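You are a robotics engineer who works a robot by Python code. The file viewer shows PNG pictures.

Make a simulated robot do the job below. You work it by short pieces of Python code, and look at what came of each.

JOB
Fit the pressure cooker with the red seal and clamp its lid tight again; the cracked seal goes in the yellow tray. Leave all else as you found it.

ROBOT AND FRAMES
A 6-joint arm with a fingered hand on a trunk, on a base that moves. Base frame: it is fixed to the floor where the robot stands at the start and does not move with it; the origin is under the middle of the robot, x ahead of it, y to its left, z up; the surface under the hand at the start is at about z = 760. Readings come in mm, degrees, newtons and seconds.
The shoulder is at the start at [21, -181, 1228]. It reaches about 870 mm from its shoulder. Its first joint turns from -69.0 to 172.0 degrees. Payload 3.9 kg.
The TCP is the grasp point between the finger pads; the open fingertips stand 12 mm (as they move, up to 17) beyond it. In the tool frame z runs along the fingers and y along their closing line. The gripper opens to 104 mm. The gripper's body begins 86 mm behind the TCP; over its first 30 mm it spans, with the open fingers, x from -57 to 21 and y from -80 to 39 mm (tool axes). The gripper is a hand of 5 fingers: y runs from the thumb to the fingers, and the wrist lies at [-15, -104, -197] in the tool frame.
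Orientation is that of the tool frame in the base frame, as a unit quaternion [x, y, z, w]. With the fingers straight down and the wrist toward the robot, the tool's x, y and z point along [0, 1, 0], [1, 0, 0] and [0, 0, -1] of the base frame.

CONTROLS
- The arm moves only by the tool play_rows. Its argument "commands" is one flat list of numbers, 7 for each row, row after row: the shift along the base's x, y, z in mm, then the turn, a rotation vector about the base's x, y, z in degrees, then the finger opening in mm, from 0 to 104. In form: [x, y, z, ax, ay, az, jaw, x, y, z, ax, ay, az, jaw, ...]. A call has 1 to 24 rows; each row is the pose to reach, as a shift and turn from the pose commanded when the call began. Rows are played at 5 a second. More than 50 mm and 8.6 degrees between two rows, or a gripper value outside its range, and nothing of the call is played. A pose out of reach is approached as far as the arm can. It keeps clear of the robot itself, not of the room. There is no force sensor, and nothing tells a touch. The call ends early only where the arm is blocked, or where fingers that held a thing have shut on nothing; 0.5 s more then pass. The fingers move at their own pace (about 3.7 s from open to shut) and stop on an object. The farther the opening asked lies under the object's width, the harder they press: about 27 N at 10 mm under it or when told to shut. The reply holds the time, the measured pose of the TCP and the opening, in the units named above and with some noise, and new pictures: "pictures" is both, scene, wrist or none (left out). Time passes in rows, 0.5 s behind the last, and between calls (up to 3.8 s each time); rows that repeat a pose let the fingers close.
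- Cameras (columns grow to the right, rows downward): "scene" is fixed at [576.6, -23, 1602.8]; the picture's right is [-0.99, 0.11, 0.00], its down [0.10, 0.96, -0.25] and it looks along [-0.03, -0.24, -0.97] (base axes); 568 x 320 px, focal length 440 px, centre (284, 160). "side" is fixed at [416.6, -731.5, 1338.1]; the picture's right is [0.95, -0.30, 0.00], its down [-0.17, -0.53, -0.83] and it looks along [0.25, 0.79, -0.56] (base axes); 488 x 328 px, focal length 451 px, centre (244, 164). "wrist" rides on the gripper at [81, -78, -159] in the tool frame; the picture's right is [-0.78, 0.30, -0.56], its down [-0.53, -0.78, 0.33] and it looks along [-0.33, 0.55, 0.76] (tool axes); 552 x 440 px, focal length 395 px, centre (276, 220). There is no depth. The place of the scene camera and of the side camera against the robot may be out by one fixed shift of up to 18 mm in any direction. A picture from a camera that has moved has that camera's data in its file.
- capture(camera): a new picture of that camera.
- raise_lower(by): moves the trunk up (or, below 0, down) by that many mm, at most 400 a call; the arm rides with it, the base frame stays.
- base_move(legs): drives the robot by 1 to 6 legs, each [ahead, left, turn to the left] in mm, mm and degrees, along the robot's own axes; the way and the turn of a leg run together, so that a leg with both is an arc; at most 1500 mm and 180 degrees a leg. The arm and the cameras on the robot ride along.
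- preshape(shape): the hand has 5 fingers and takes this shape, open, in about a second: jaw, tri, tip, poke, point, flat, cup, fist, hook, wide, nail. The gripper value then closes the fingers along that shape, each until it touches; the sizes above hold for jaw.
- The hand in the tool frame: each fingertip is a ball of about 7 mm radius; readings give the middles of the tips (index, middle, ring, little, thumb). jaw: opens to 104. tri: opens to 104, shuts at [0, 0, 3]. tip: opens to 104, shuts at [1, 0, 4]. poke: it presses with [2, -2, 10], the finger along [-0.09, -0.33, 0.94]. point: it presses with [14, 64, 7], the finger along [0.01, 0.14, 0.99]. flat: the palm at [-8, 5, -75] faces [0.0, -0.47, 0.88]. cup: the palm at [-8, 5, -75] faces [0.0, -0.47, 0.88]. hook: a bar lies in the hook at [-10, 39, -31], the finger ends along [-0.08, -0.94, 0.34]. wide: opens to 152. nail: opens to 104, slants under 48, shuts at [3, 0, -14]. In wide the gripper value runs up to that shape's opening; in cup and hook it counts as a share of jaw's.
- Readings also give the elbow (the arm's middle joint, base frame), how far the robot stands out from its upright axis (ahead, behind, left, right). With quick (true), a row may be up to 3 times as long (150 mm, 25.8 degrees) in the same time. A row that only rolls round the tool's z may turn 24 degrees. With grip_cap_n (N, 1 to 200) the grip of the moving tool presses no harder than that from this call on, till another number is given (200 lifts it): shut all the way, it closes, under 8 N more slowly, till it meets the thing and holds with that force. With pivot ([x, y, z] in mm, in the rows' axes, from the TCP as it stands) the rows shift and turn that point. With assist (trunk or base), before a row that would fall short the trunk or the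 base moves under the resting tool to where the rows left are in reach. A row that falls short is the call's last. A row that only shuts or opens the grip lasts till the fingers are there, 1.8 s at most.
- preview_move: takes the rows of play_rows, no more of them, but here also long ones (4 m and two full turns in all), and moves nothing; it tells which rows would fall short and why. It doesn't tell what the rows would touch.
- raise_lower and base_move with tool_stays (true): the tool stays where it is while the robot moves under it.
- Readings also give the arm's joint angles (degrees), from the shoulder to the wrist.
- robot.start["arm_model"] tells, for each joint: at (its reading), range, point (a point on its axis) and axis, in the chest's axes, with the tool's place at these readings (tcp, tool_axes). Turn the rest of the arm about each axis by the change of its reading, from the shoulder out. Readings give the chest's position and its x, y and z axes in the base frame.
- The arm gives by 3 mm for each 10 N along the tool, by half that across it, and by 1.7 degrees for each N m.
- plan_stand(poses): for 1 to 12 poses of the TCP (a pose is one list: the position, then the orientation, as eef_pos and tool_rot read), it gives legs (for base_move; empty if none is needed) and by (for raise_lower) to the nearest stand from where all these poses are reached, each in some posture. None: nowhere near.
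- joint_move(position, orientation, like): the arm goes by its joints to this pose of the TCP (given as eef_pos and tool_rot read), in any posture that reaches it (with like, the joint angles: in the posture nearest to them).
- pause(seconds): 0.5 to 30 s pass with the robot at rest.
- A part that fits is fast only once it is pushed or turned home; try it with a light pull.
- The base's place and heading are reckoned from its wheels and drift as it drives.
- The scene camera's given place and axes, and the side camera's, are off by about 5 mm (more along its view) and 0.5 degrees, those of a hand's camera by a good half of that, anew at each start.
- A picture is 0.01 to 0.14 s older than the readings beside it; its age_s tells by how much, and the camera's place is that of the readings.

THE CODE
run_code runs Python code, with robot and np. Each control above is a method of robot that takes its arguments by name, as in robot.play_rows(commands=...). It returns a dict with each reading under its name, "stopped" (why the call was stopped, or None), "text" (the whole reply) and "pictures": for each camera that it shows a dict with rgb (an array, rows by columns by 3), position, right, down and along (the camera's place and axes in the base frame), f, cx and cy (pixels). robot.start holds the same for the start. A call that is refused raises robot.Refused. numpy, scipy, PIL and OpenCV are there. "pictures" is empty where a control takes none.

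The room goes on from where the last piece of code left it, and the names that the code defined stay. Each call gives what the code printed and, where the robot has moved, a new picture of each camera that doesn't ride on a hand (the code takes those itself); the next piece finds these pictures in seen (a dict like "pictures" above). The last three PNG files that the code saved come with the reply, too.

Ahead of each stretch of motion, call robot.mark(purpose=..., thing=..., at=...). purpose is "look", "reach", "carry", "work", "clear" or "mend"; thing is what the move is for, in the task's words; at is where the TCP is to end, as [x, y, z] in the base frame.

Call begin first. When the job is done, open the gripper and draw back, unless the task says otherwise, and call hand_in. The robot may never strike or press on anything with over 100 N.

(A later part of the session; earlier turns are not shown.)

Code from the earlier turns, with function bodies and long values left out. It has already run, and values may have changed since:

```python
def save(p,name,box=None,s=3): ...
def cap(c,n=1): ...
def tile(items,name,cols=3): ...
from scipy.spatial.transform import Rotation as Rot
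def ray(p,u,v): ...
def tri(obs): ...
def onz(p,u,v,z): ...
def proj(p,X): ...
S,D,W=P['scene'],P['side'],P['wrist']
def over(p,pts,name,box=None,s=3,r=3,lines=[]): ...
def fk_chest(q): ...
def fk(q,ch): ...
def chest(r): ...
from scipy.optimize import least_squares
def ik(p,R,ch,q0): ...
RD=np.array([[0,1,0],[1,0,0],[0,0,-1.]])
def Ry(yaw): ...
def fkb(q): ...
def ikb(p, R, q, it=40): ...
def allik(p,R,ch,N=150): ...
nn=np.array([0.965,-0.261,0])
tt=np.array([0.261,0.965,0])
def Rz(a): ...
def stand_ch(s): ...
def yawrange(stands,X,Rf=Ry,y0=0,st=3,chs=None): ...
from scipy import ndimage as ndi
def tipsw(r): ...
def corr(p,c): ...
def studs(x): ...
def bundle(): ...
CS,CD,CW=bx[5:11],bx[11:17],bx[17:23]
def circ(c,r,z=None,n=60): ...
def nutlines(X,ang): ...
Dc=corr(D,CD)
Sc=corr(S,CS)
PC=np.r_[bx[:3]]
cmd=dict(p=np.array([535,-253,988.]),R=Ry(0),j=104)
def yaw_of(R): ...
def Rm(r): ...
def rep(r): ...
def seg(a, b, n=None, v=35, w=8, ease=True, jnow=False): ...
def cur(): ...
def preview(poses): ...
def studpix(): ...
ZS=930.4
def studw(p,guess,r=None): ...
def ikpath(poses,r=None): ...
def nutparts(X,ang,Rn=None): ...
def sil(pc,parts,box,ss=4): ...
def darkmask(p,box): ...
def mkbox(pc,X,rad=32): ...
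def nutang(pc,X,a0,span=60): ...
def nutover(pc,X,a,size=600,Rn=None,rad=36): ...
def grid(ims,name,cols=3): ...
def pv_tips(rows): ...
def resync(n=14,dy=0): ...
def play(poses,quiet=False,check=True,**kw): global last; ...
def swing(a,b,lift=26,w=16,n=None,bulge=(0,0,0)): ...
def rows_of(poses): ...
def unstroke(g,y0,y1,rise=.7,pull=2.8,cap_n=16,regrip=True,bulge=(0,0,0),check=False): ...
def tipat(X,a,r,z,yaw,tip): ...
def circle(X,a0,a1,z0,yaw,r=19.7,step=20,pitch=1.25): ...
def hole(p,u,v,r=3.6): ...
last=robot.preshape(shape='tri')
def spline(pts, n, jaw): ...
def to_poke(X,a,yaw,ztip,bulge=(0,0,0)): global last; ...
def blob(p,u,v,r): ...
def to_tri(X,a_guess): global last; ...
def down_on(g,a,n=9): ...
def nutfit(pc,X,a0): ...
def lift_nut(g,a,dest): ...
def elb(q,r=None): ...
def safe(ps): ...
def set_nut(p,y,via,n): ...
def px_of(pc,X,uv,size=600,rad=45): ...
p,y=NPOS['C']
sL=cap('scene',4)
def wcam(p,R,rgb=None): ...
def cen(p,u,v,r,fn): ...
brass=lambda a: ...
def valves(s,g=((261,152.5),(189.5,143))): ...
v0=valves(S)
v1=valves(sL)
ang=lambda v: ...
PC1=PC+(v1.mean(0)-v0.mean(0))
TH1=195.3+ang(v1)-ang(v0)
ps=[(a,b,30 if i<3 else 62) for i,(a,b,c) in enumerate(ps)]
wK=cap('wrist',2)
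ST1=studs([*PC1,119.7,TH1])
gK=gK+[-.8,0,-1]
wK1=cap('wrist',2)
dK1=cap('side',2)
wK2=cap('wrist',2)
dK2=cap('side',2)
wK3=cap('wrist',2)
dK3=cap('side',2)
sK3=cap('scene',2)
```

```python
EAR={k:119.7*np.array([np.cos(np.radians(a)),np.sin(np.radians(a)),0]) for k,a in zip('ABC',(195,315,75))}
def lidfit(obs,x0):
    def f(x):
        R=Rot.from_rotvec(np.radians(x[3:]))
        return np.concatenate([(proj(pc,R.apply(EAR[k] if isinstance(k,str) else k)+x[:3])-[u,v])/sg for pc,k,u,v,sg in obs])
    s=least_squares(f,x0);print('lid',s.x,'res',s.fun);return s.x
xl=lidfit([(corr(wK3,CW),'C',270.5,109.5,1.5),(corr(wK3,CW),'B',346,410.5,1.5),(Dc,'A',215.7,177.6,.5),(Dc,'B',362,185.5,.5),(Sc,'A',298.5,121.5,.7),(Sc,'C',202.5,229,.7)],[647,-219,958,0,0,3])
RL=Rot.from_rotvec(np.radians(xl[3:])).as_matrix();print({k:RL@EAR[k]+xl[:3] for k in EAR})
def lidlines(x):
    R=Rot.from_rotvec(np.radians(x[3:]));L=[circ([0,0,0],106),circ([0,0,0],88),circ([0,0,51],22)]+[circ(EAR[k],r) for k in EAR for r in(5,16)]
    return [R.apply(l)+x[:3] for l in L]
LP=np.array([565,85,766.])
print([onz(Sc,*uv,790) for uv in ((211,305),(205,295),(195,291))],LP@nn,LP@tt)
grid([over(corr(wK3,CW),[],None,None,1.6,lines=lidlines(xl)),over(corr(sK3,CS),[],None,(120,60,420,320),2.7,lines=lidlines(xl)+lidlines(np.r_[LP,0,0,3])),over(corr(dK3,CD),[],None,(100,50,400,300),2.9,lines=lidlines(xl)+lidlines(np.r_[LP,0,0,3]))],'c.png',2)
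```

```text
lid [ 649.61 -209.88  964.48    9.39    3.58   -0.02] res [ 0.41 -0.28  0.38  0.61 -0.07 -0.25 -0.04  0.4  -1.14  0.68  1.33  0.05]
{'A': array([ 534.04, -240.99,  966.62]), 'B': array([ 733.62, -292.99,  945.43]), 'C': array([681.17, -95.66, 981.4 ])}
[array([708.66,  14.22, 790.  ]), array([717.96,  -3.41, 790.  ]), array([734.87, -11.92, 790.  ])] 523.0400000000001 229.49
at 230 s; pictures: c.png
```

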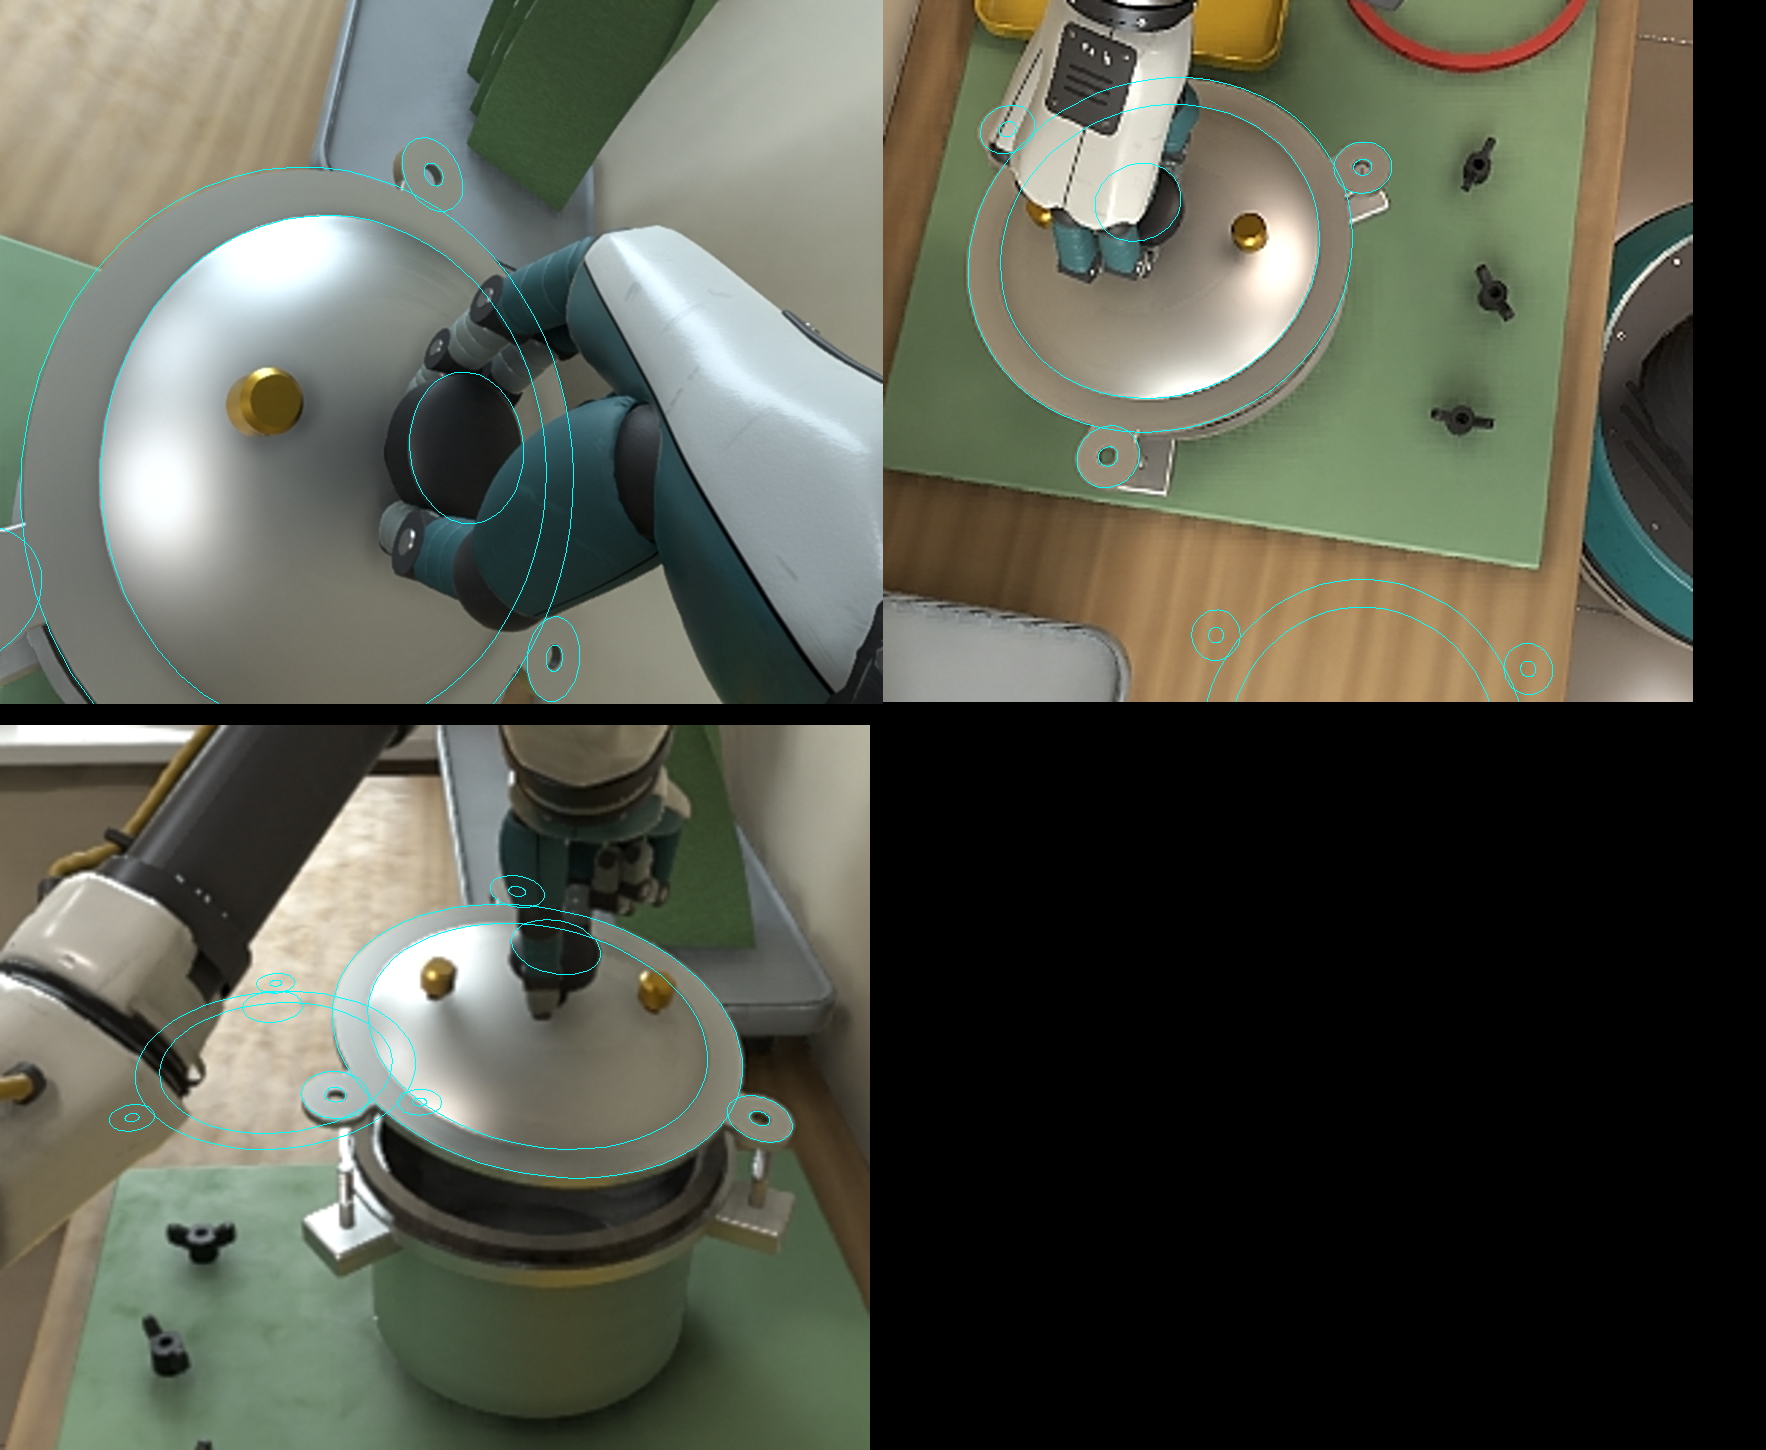

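```python
from scipy.interpolate import PchipInterpolator
def spline6(pts,n,ease=.65):
    V=np.array(pts,float);L=np.r_[0,np.cumsum(np.maximum(np.linalg.norm(np.diff(V[:,:3],axis=0),axis=1),4*np.linalg.norm(np.diff(V[:,3:],axis=0),axis=1)))]
    u=np.linspace(0,1,n+1)[1:];u=u*(1-ease)+ease*(1-np.cos(np.pi*u))/2
    return PchipInterpolator(L,V)(u*L[-1])
def RV(v): return Rot.from_rotvec(np.radians(v)).as_matrix()
def carry(x0,xs,jaw):
    # tool poses that take the held thing from pose x0 to poses xs
    R0=RV(x0[3:]);pt=R0.T@(cmd['p']-x0[:3]);Rt=R0.T@cmd['R']
    return [(RV(x[3:])@pt+x[:3],RV(x[3:])@Rt,jaw) for x in xs]
LP=np.array([570,100,766.])
robot.mark(purpose='carry',thing='lid',at=(LP+[0,0,37]).tolist())
xs=spline6([xl,[646,-190,983,5,2,0],[610,-30,985,0,0,0],[576,85,935,0,0,0],[570,100,860,0,0,0],[570,100,785,0,0,0]],24)
play(safe(carry(xl,xs,20)))
wL=cap('wrist',2);dL2=cap('side',2);sL2=cap('scene',2)
grid([over(corr(wL,CW),[],None,None,1.6,lines=lidlines(xs[-1])),over(corr(sL2,CS),[],None,(200,220,400,320),4,lines=lidlines(xs[-1])),over(corr(dL2,CD),[],None,(120,90,280,220),5.5,lines=lidlines(xs[-1]))],'c.png',2)
```

```text
would fall short: row 14, 15, 16, 17, 18, 19, 20, 21, 22, 23, 24 (row 14: the arm would meet the robot's body; short by 21.0 mm and 0.0 degrees; no clear posture reaches the last pose from here; it does with the base 71.0 mm ahead and 71.0 to the left; it does with the tool turned by [8.0, 13.0, -2.0] degrees about the base axes; with assist the robot looks for a place from which the rows are in reach)
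fingertips at the last pose, as now bent (base frame): [[569.0, 118.0, 815.0], [583.0, 107.0, 818.0], [581.0, 91.0, 891.0], [590.0, 85.0, 897.0], [555.0, 79.0, 822.0]]
Traceback (most recent call last):
  File "code59", line 15, in <module>
    play(safe(carry(xl,xs,20)))
    ~~~~^^^^^^^^^^^^^^^^^^^^^^^
  File "code24", line 24, in play
    print(t);raise RuntimeError('preview')
             ^^^^^^^^^^^^^^^^^^^^^^^^^^^^^
RuntimeError: preview
at 230 s; pictures: scene, side
```

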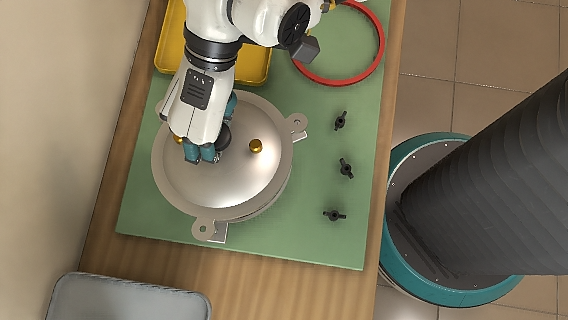

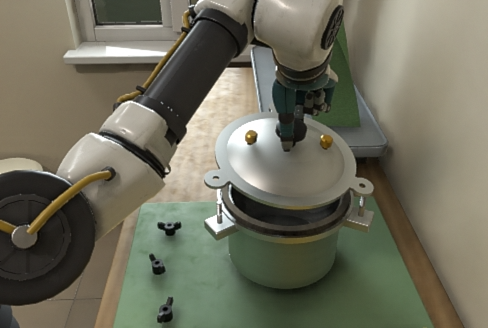

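```python
print(ikpath(carry(xl,xs,20))[[10,11,12,13,14,23]])
for LPxy,rz in (((572,80),30),((572,80),40),((572,80),50),((575,100),50)):
    x,y=LPxy
    xs=spline6([xl,[646,-190,983,5,2,3],[612,-40,980,0,0,rz*.55],[x+6,y-15,925,0,0,rz*.85],[x,y,860,0,0,rz*.97],[x,y,785,0,0,rz]],24)
    print(LPxy,rz);print(ikpath(carry(xl,xs,20))[[10,12,14,16,18,23]])
```

```text
[[  59.59   36.76   -6.12   94.61    2.93 -100.46  -28.82    0.  ]
 [  59.59   37.26  -10.57   91.44   -1.56  -97.79  -29.02    0.  ]
 [  59.59   37.4   -14.49   87.76   -5.44  -94.25  -28.75    0.  ]
 [  59.59   37.23  -17.37   84.11   -8.3   -90.49  -28.13    0.  ]
 [  59.59   36.75  -19.     81.17   -9.95  -87.15  -27.53    0.  ]
 [  59.59   31.96  -17.09   59.42   -9.31  -60.87  -25.09    0.  ]]
(572, 80) 30
[[  77.4    37.23    0.32   94.34   18.38 -103.77  -41.6     0.  ]
 [  81.31   37.96   -7.06   88.63   12.51 -100.    -46.05    0.  ]
 [  84.71   37.56  -11.27   82.6     9.68  -94.62  -49.75    0.  ]
 [  87.59   36.21  -12.07   76.96   10.01  -88.68  -53.49    0.  ]
 [  88.93   35.    -11.57   71.32   11.09  -82.48  -56.29    0.  ]
 [  89.59   34.62  -10.33   60.55   13.12  -71.94  -59.88    0.  ]]
(572, 80) 40
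[[  83.37   38.04    1.64   93.28   22.51 -105.01  -46.01    0.  ]
 [  88.58   39.11   -5.52   87.25   17.26 -101.87  -51.64    0.  ]
 [  93.08   39.09   -9.61   80.79   14.81  -97.01  -56.57    0.  ]
 [  96.93   38.18  -10.39   74.55   15.33  -91.52  -61.59    0.  ]
 [  98.71   37.3    -9.95   68.41   16.37  -85.55  -65.32    0.  ]
 [  99.59   37.45   -8.86   56.75   18.3   -75.06  -70.06    0.  ]]
(572, 80) 50
[[  89.34   38.99    2.81   91.9    26.34 -106.33  -50.54    0.  ]
 [  95.85   40.45   -4.18   85.39   21.58 -103.78  -57.33    0.  ]
 [ 101.45   40.89   -8.18   78.3    19.36  -99.42  -63.47    0.  ]
 [ 106.26   40.52   -8.97   71.22   19.87  -94.32  -69.75    0.  ]
 [ 108.49   40.08   -8.62   64.36   20.74  -88.52  -74.35    0.  ]
 [ 109.59   41.01   -7.67   51.26   22.47  -77.85  -80.19    0.  ]]
(575, 100) 50
[[  90.04   39.51    1.67   90.83   25.42 -106.06  -51.34    0.  ]
 [  95.84   41.82   -5.52   82.77   20.2  -102.51  -57.53    0.  ]
 [ 100.95   43.22   -9.59   74.27   17.91  -97.37  -62.97    0.  ]
 [ 105.85   43.3   -10.4    66.7    18.6   -92.15  -69.1     0.  ]
 [ 108.42   43.21  -10.     58.88   19.73  -85.87  -74.08    0.  ]
 [ 109.59   45.24   -8.89   43.39   22.04  -73.95  -80.42    0.  ]]
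at 230 s; pictures: none, as the robot has not moved
```

```python
LP=nn*523+tt*232+[0,0,766];x,y=LP[:2];rz=28
xs=spline6([xl,[646,-190,983,5,2,3],[610,-40,980,0,0,rz*.6],[x+6,y-15,925,0,0,rz*.9],[x,y,860,0,0,rz],[x,y,787,0,0,rz]],24)
print(LP,ikpath(carry(xl,xs,20))[[10,12,14,16,18,23]])
robot.mark(purpose='carry',thing='lid',at=(LP+[0,0,37]).tolist())
play(safe(carry(xl,xs,20)))
wL=cap('wrist',2);dL2=cap('side',2);sL2=cap('scene',2)
grid([over(corr(wL,CW),[],None,None,1.6,lines=lidlines(xs[-1])),over(corr(sL2,CS),[],None,(200,220,400,320),4,lines=lidlines(xs[-1])),over(corr(dL2,CD),[],None,(120,90,280,220),5.5,lines=lidlines(xs[-1]))],'c.png',2)
```

```text
[565.25  87.38 766.  ] [[  77.77   37.05   -0.18   94.66   18.05 -104.01  -41.87    0.  ]
 [  81.32   37.71   -7.95   89.15   11.62 -100.27  -46.02    0.  ]
 [  84.27   37.29  -12.6    83.21    8.17  -94.81  -49.23    0.  ]
 [  86.74   35.91  -13.57   77.76    8.18  -88.86  -52.41    0.  ]
 [  87.59   34.49  -13.15   72.17    8.96  -82.31  -54.63    0.  ]
 [  87.59   33.76  -11.86   61.77   10.69  -71.47  -57.23    0.  ]]
t 235.1 p [562.6, 82.1, 824.5] err [-0.36 -0.34  1.16] yaw 87.3 rerr [ 0.19  0.2  -0.32] open 26.6 stop None
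   tips [[8.8, 20.6, 4.0], [-9.3, 18.0, 3.3], [-0.3, -21.8, 1.4]] q [33.6, -11.9, 0.0, 62.7, 10.6, -72.1, -56.7] chz 1305.0
at 235 s; pictures: scene, side, c.png
```

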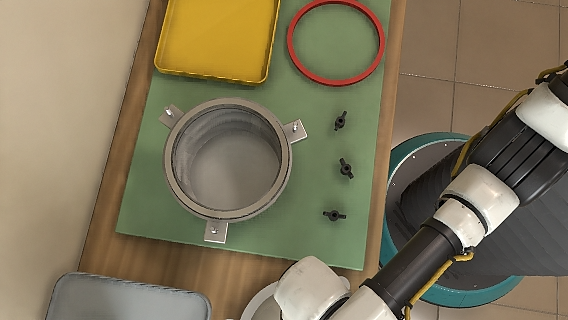

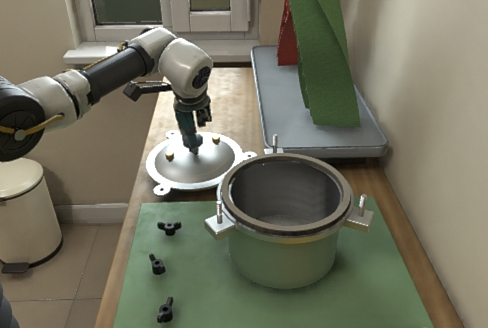

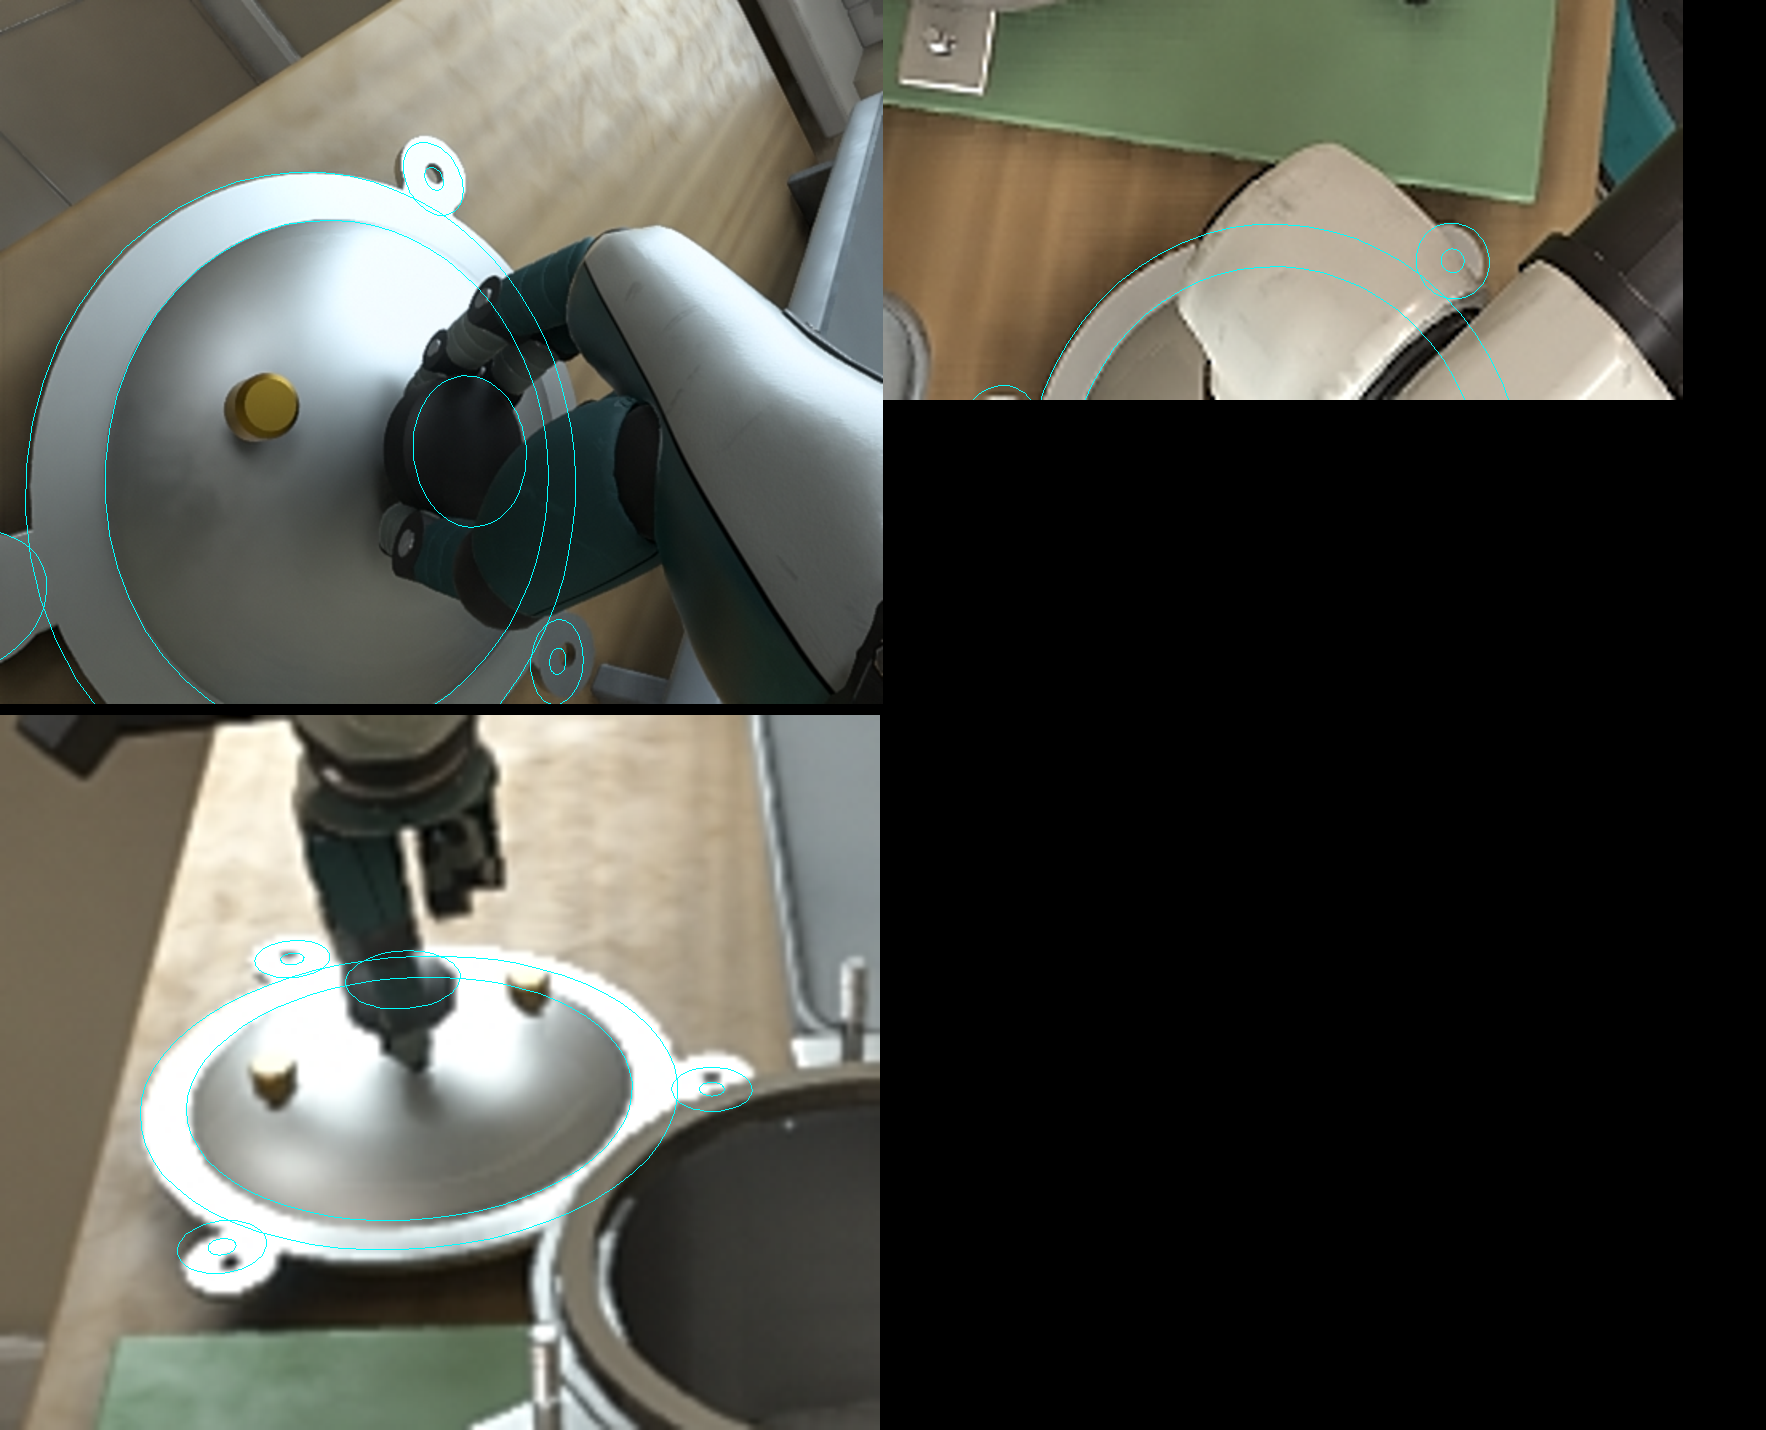

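```python
p0=cmd['p'].copy();R0=cmd['R']
play([(p0-[0,0,dz],R0,20) for dz in (5,10,14,17,19.5,21.5,22.5)],check=False)
dL3=cap('side',4);sL3=cap('scene',4)
grid([over(corr(sL3,CS),[],None,(150,85,315,250),6),over(corr(dL3,CD),[],None,(195,125,380,260),6),over(corr(dL3,CD),[],None,(120,100,280,220),5.5,lines=lidlines(np.r_[LP,0,0,28]))],'c.png',2)
save(sL3,'b.png',(275,0,395,100),9)
```

```text
t 236.7 p [564.2, 84.4, 815.4] err [ 1.24  1.96 14.56] yaw 87.1 rerr [ 1.24  0.06 -0.47] open 27.8 stop None
   tips [[9.5, 18.1, 3.1], [-8.7, 15.8, 1.8], [-0.3, -21.8, 1.4]] q [34.5, -11.3, 0.0, 59.2, 12.2, -69.0, -57.4] chz 1305.5
time: 236.7
eef_pos: [564.2, 84.4, 815.4]
tool_rot: [0.022, 0.997, -0.046, 0.066]
opening: 27.8
shape: tri
fingertips: [[9.5, 18.1, 3.1], [-8.7, 15.8, 1.8], [-25.4, -3.3, -66.4], [-36.9, -5.1, -71.0], [-0.3, -21.8, 1.4]]
joint angles: [34.5, -11.3, 0.0, 59.2, 12.2, -69.0, -57.4]
elbow: [270.4, -138.1, 1054.8]
joints allow a turn about the tool's z of: [10.0, -30.0]
trunk travel left (down, up): [-408.0, 50.0]
robot x, y, heading: [23.7, -145.3, 30.2]
stands out: [643.0, 301.0, 284.0, 284.0]
chest position: [-1.3, -163.0, 1305.5]
chest axes: [[0.8644, 0.5027, -0.0061], [-0.5027, 0.8644, 0.0014], [0.006, 0.0018, 1.0]]
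Traceback (most recent call last):
  File "code62", line 3, in <module>
    play([(p0-[0,0,dz],R0,20) for dz in (5,10,14,17,19.5,21.5,22.5)],check=False)
    ~~~~^^^^^^^^^^^^^^^^^^^^^^^^^^^^^^^^^^^^^^^^^^^^^^^^^^^^^^^^^^^^^^^^^^^^^^^^^
  File "code24", line 30, in play
    print(r['text']);raise RuntimeError('stopped')
                     ^^^^^^^^^^^^^^^^^^^^^^^^^^^^^
RuntimeError: stopped
at 237 s; pictures: scene, side
```

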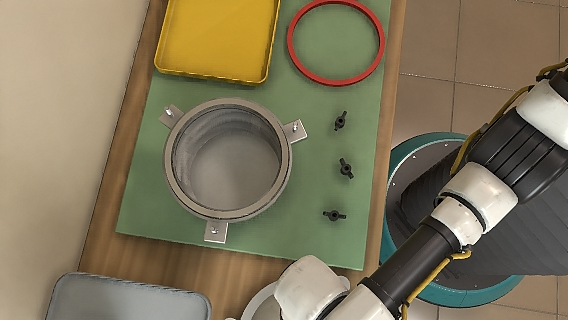

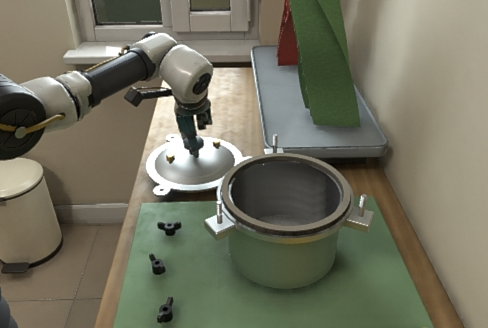

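```python
robot.mark(purpose='clear',thing='lid',at=(p0+[0,0,60]).tolist())
play([(p0-[0,0,14],R0,20),(p0-[0,0,8.5],R0,20),(p0-[0,0,8.5],R0,62)],check=False)
dL3=cap('side',4);sL3=cap('scene',4);wL3=cap('wrist',2)
grid([over(corr(sL3,CS),[],None,(150,85,315,250),5),over(corr(dL3,CD),[],None,(195,125,380,260),5.5),over(corr(dL3,CD),[],None,(120,100,280,220),5.5,lines=lidlines(np.r_[LP+[0,0,13],0,0,28])),over(corr(wL3,CW),[],None,None,1.8,lines=lidlines(np.r_[LP+[0,0,13],0,0,28]))],'c.png',2)
save(sL3,'b.png',(275,0,395,100),9)
```

```text
t 239.1 p [562.0, 82.3, 816.9] err [-0.96 -0.14  2.06] yaw 87.2 rerr [ 0.31  0.19 -0.43] open 61.2 stop None
   tips [[9.4, 38.0, 4.3], [-9.4, 38.1, 3.1], [0.5, -39.2, 1.5]] q [33.8, -11.7, 0.0, 60.9, 11.1, -70.5, -57.1] chz 1306.1
at 239 s; pictures: scene, side, b.png
```

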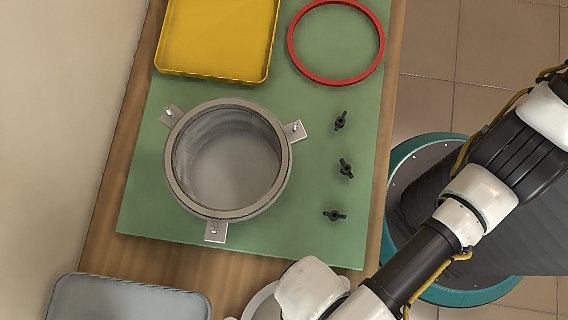

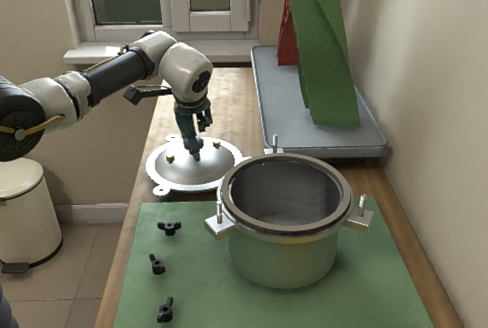

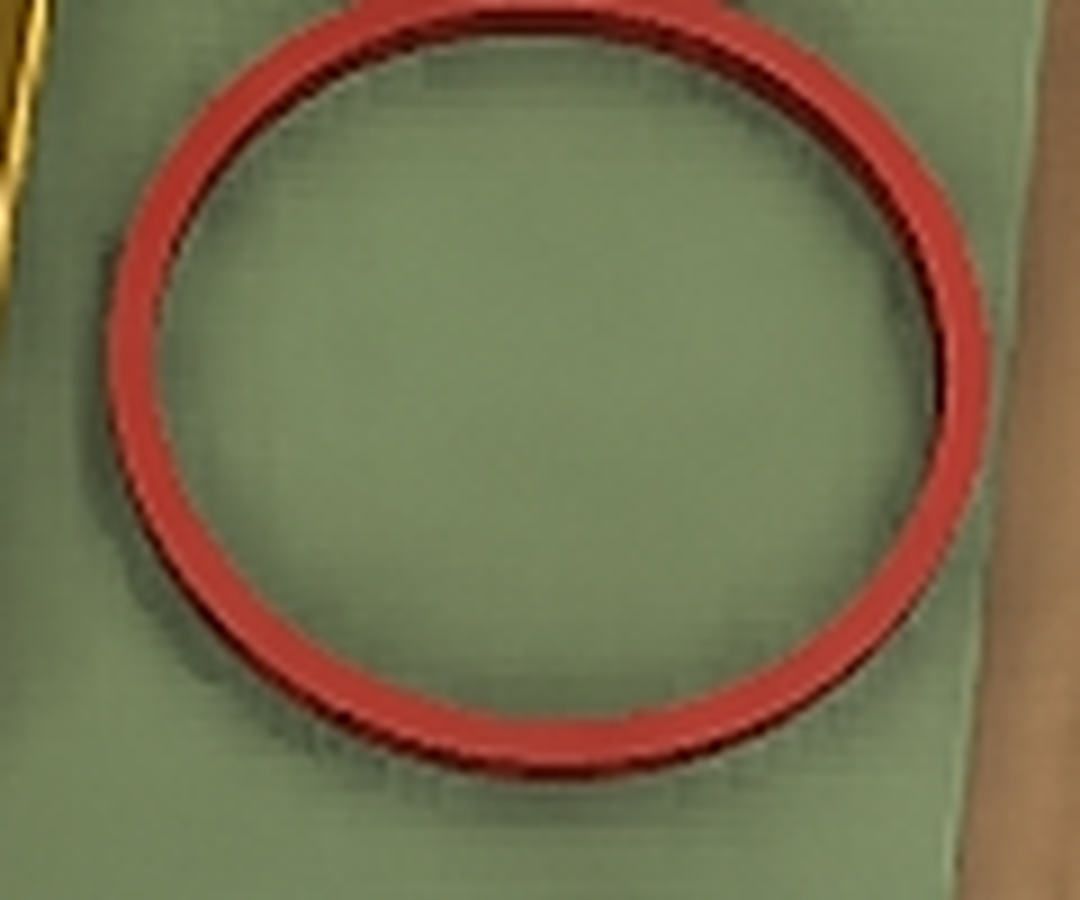

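```python
over(corr(sL3,CS),[],'a.png',(150,85,315,250),7);over(corr(dL3,CD),[],'b.png',(135,120,380,260),6.5,lines=lidlines(np.r_[LP+[0,0,13],0,0,28]));over(corr(wL3,CW),[],'c.png',None,2,lines=lidlines(np.r_[LP+[0,0,13],0,0,28]))
```

```text
at 239 s; pictures: a.png, b.png, c.png
```

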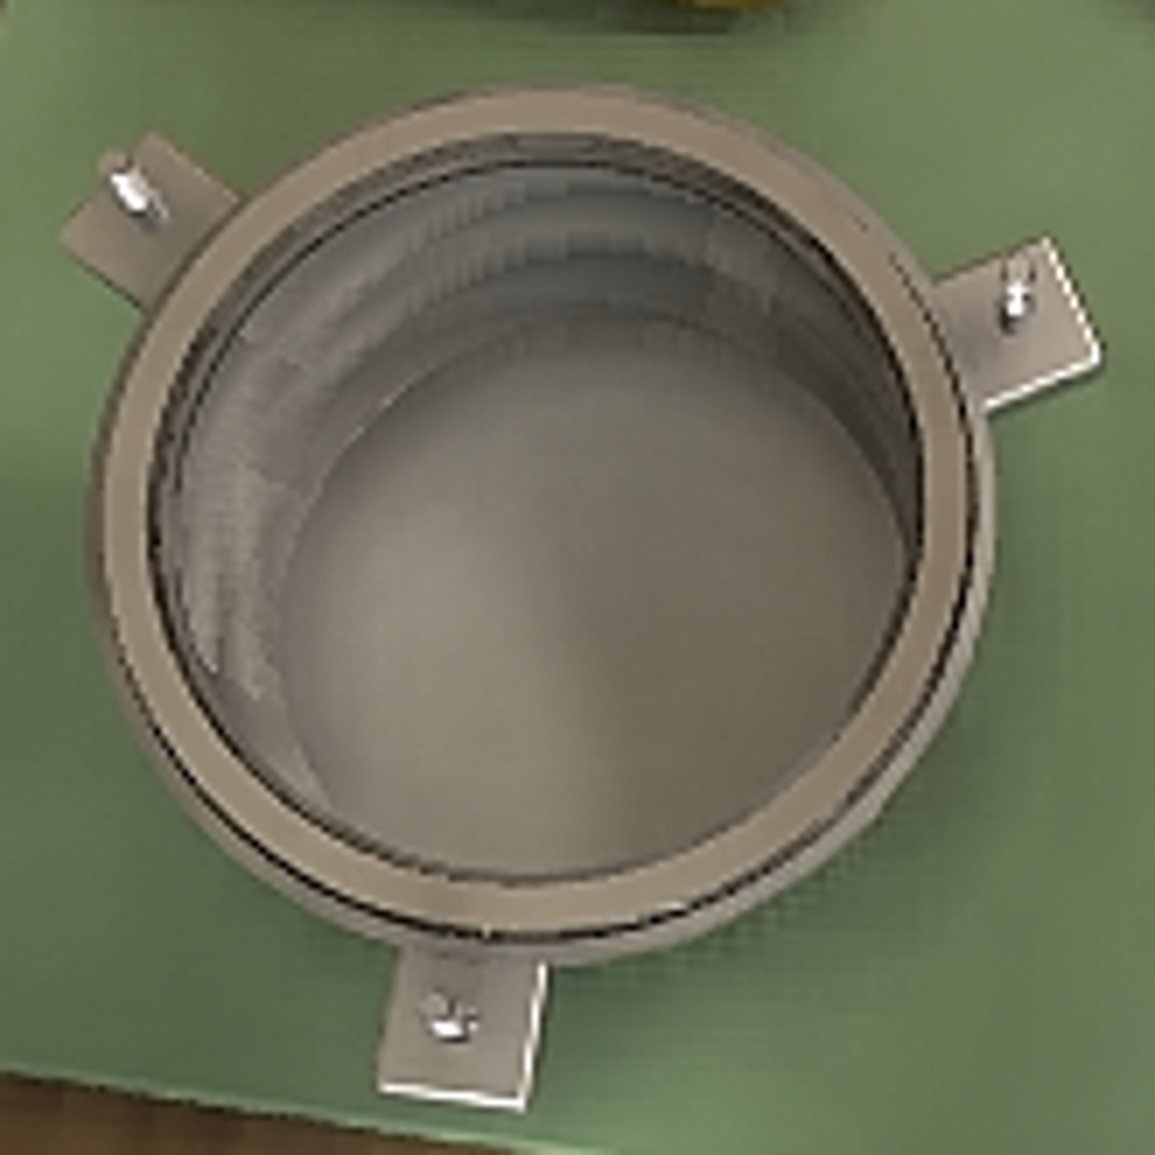

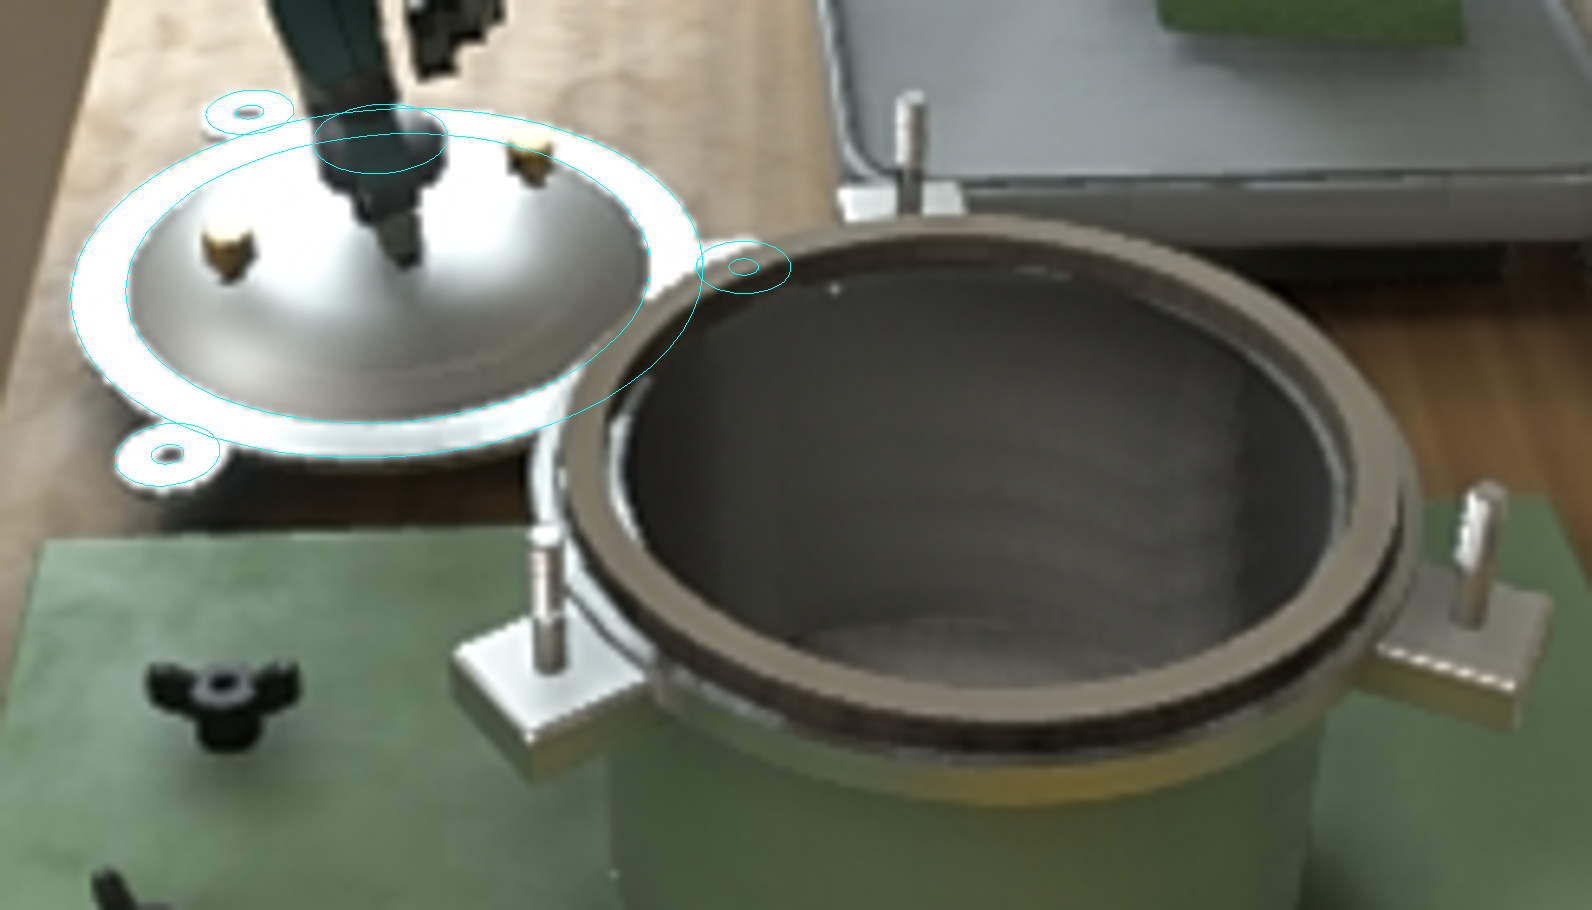

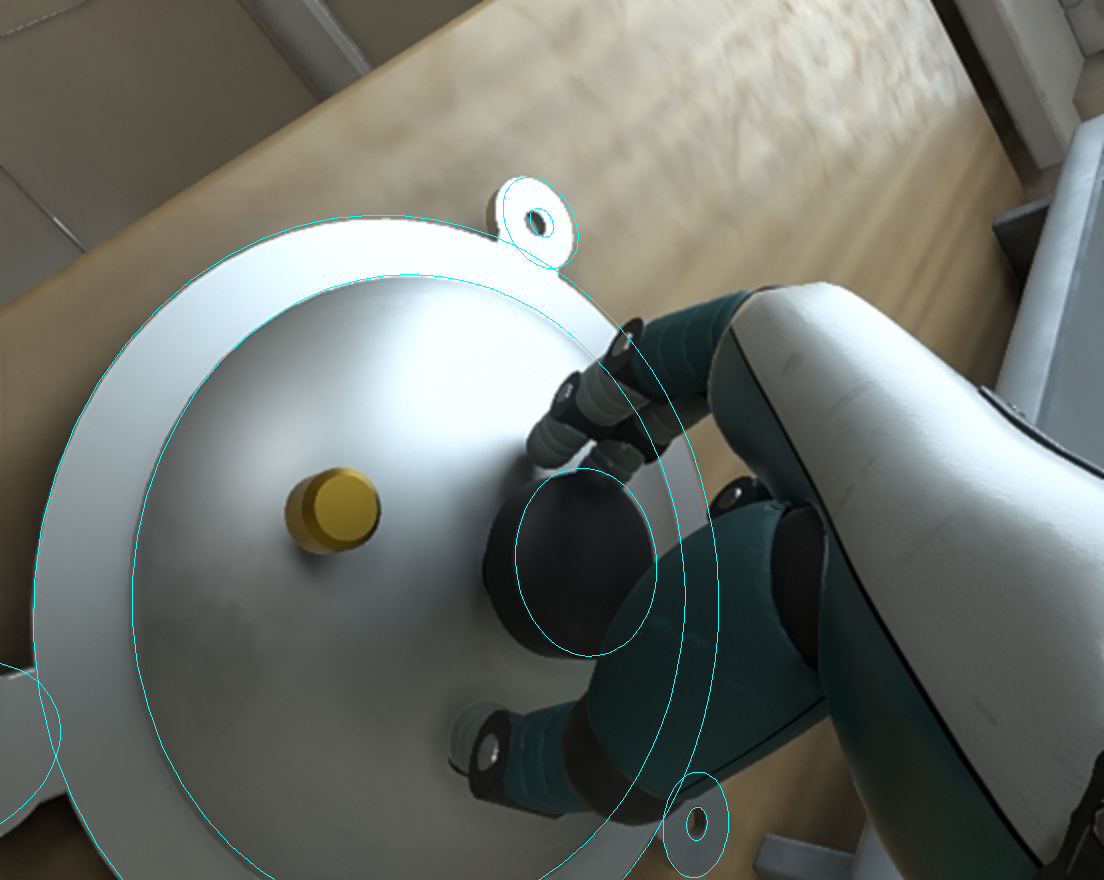

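```python
def samp(img,uv): return ndi.map_coordinates(img,[uv[...,1]-.5,uv[...,0]-.5],order=1,mode='nearest')
def edgepts(pc,img,c,r,z,sign,angs,win=4):
    out=[];rr=r+np.arange(-win,win+.01,.2)
    for a in np.radians(angs):
        X=np.c_[c[0]+rr*np.cos(a),c[1]+rr*np.sin(a),np.full(len(rr),z)];uv=proj(pc,X)
        if uv.min()<.5 or uv[:,0].max()>img.shape[1]-.5 or uv[:,1].max()>img.shape[0]-.5: continue
        g=ndi.gaussian_filter1d(samp(img,uv),3,order=1)*sign;i=np.argmax(g)
        if 2<i<len(rr)-3: out.append(X[i])
    return np.array(out)
def cfit(P_,c,r,fix=False):
    s=least_squares(lambda x:np.linalg.norm(P_[:,:2]-x[:2],axis=1)-(r if fix else x[2]),[c[0],c[1],r],loss='cauchy',f_scale=.5)
    return s.x,np.median(np.abs(s.fun)),len(P_)
sc=corr(sL3,CS);dc=corr(dL3,CD)
gS=sc['rgb'].astype(float);gD=dc['rgb'].astype(float)
red=lambda a:(a[...,0].astype(float)-a[...,1])
print('old inner top',cfit(edgepts(sc,gS.mean(2),[648,-217],90,906.5,1,range(0,360,5)),[648,-217],90))
print('old outer top',cfit(edgepts(sc,gS.mean(2),[648,-217],100,906.5,-1,range(0,200,5),3),[648,-217],100))
print('side inner top',cfit(edgepts(dc,gD.mean(2),[648,-217],90,906.5,1,range(0,360,5)),[648,-217],90))
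print('red outer',cfit(edgepts(sc,red(gS),[420,-480],100,783,-1,range(0,360,5),9),[420,-480],100))
print('red inner',cfit(edgepts(sc,red(gS),[420,-480],90,783,1,range(0,360,5),9),[420,-480],90))
for k,(a,b) in dict(A=((295.4,123.1),(219.2,202.5)),B=((166.2,108.8),(363.9,195.9)),C=((212,228.9),(275.4,135.5))).items(): print(k,tri([(sc,*a),(dc,*b)]))
c=[648.3,-217]
L=[circ(c,90,906.5),circ(c,100,906.5),circ(c,100,898.5),circ(c,106,898.5),circ(c,87,898.5)]
over(dc,[],'b.png',(195,125,380,260),8,lines=L)
for uv in ((154,66),(266,82),(281,0),(167,0)): print(onz(sc,*uv,795),onz(sc,*uv,795)@nn,onz(sc,*uv,795)@tt)
c=[420,-480];over(corr(W,CW),[],'c.png',(230,240,430,440),5,lines=[circ(c,90,783),circ(c,100,783),circ(c,100,772)])
```

```text
old inner top (array([ 649.83, -216.36,   89.33]), np.float64(0.15263591831593004), 72)
old outer top (array([ 649.41, -215.88,   99.  ]), np.float64(0.20808235389216634), 37)
side inner top (array([ 649.81, -216.65,   89.02]), np.float64(0.31046835032417164), 71)
red outer (array([ 423.45, -471.87,   99.67]), np.float64(0.26296559531316177), 55)
red inner (array([ 423.35, -471.4 ,   88.92]), np.float64(0.34901232373827185), 58)
A (array([ 535.24, -251.83,  930.8 ]), array([0.12, 0.12]))
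B (array([ 737.04, -297.65,  929.93]), array([0.36, 0.36]))
C (array([ 676.83, -100.24,  929.87]), array([0.44, 0.44]))
[ 790.41 -445.78  795.  ] 879.0936819316737 -223.8799063836012
[ 574.16 -388.51  795.  ] 655.4667302396524 -225.05345289268087
[ 526.06 -566.61  795.  ] 655.530882040075 -409.481535303879
[ 758.96 -591.34  795.  ] 886.7386221881022 -372.5499554489476
at 239 s; pictures: b.png, c.png
```

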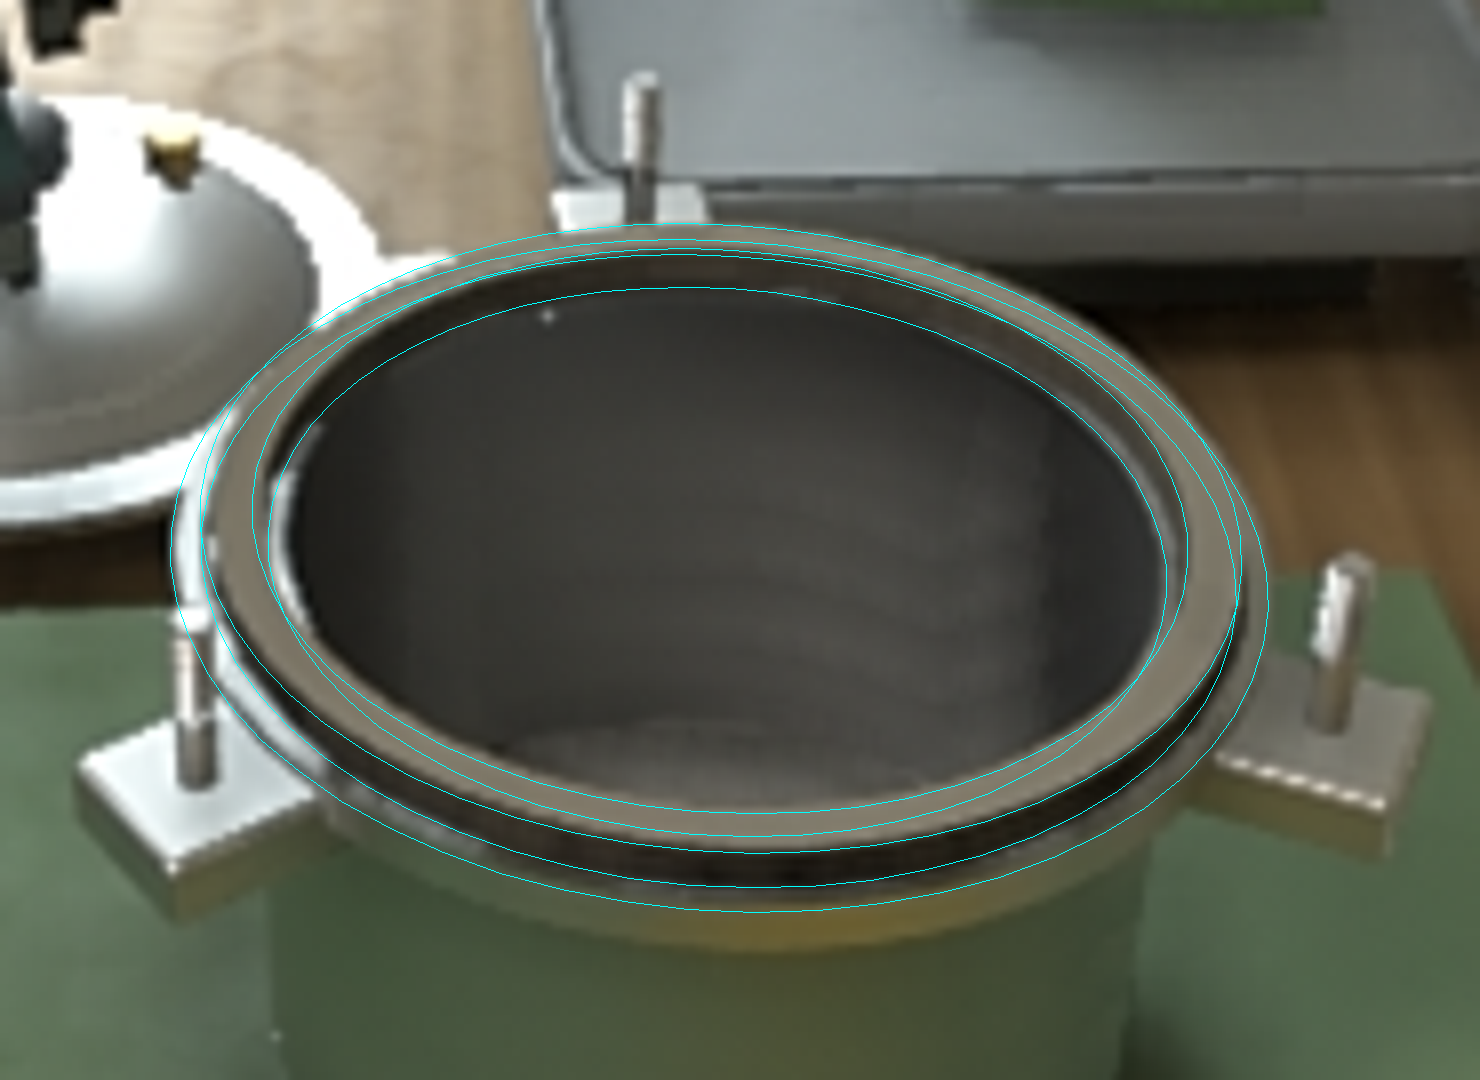

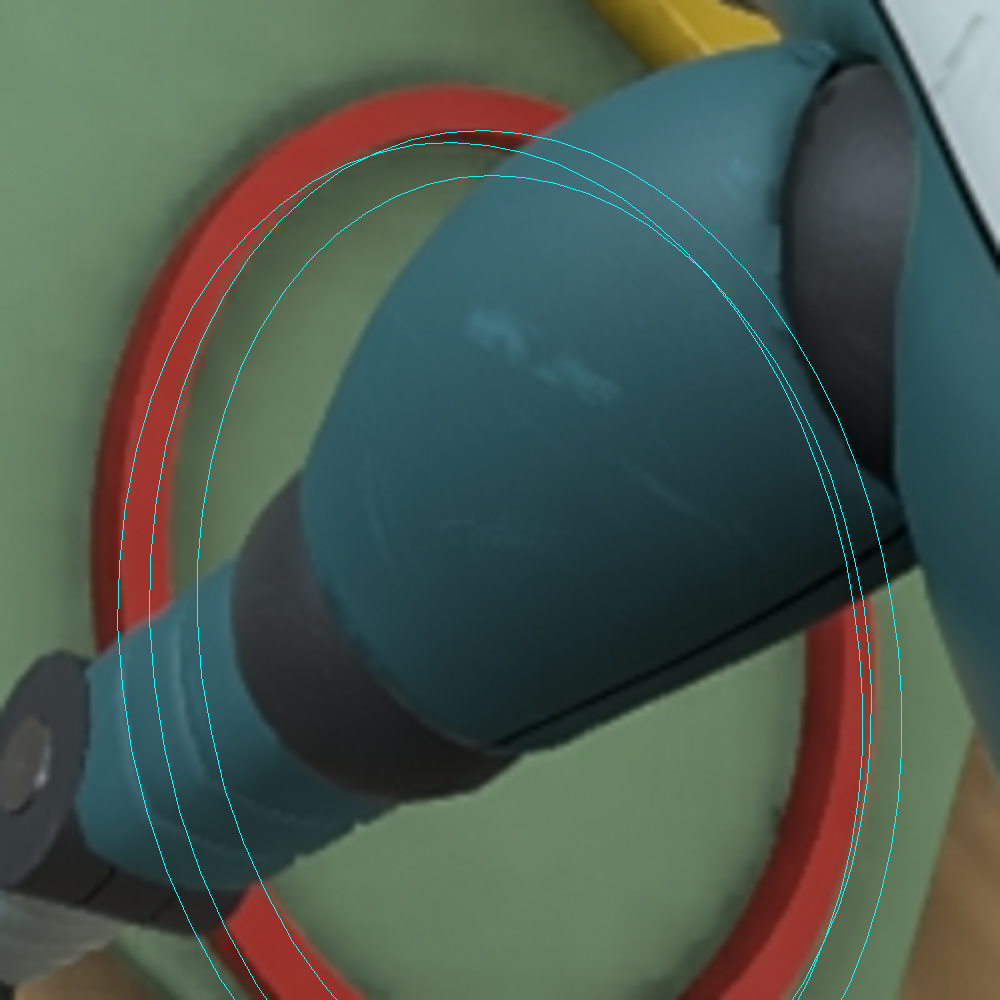

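```python
cmd['p']+=[0,0,.8]
PC2=np.array([649.7,-216.5,ZS]);TH2=197.1
def tool6():
    return np.r_[cmd['p'],np.degrees(Rot.from_matrix(cmd['R']@RD.T).as_rotvec())]
def path6(pts,n,jaw,ease=.65):
    xs=spline6([tool6()]+[np.r_[p,0,0,y] if np.isscalar(y) else np.r_[p,y] for p,y in pts],n,ease)
    return [(x[:3],RV(x[3:])@RD,jaw if np.isscalar(jaw) else jaw[min(i,len(jaw)-1)]) for i,x in enumerate(xs)]
gS_=np.r_[PC2[:2],908.7]+Rz(17)@[94.5,0,0]
robot.mark(purpose='reach',thing='cracked seal',at=gS_.tolist())
play(safe(path6([(cmd['p']+[1,2,60],tool6()[3:]*[.7,.7,1]),([590,50,945],78),([680,-110,975],42),(gS_+[-4,6,45],19),(gS_+[0,0,18],17)],21,[62]*6+[32])))
w=cap('wrist',2);wc=corr(w,CW)
c=PC2
print(cfit(edgepts(wc,wc['rgb'].mean(2),c,89,906.5,1,range(35,100,3)),c,89.2,True))
over(wc,list(studs([*PC2,119.7,TH2]).values()),'c.png',None,2.5,lines=[circ(c,89,906.5),circ(c,99,906.5),circ(c,106,897),circ(c,84,897)])
```

```text
t 243.8 p [739.2, -189.8, 926.9] err [-0.87 -0.93  0.2 ] yaw 16.7 rerr [ 0.09 -0.07 -0.33] open 31.7 stop None
   tips [[8.0, 22.4, 3.4], [-9.3, 23.0, 4.3], [-0.9, -23.9, 3.0]] q [31.9, 19.1, 0.0, 75.5, 11.5, -70.8, 8.5] chz 1306.1
(array([ 649.43, -214.88,   89.2 ]), np.float64(0.046420872482400455), 19)
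at 244 s; pictures: scene, side, c.png
```

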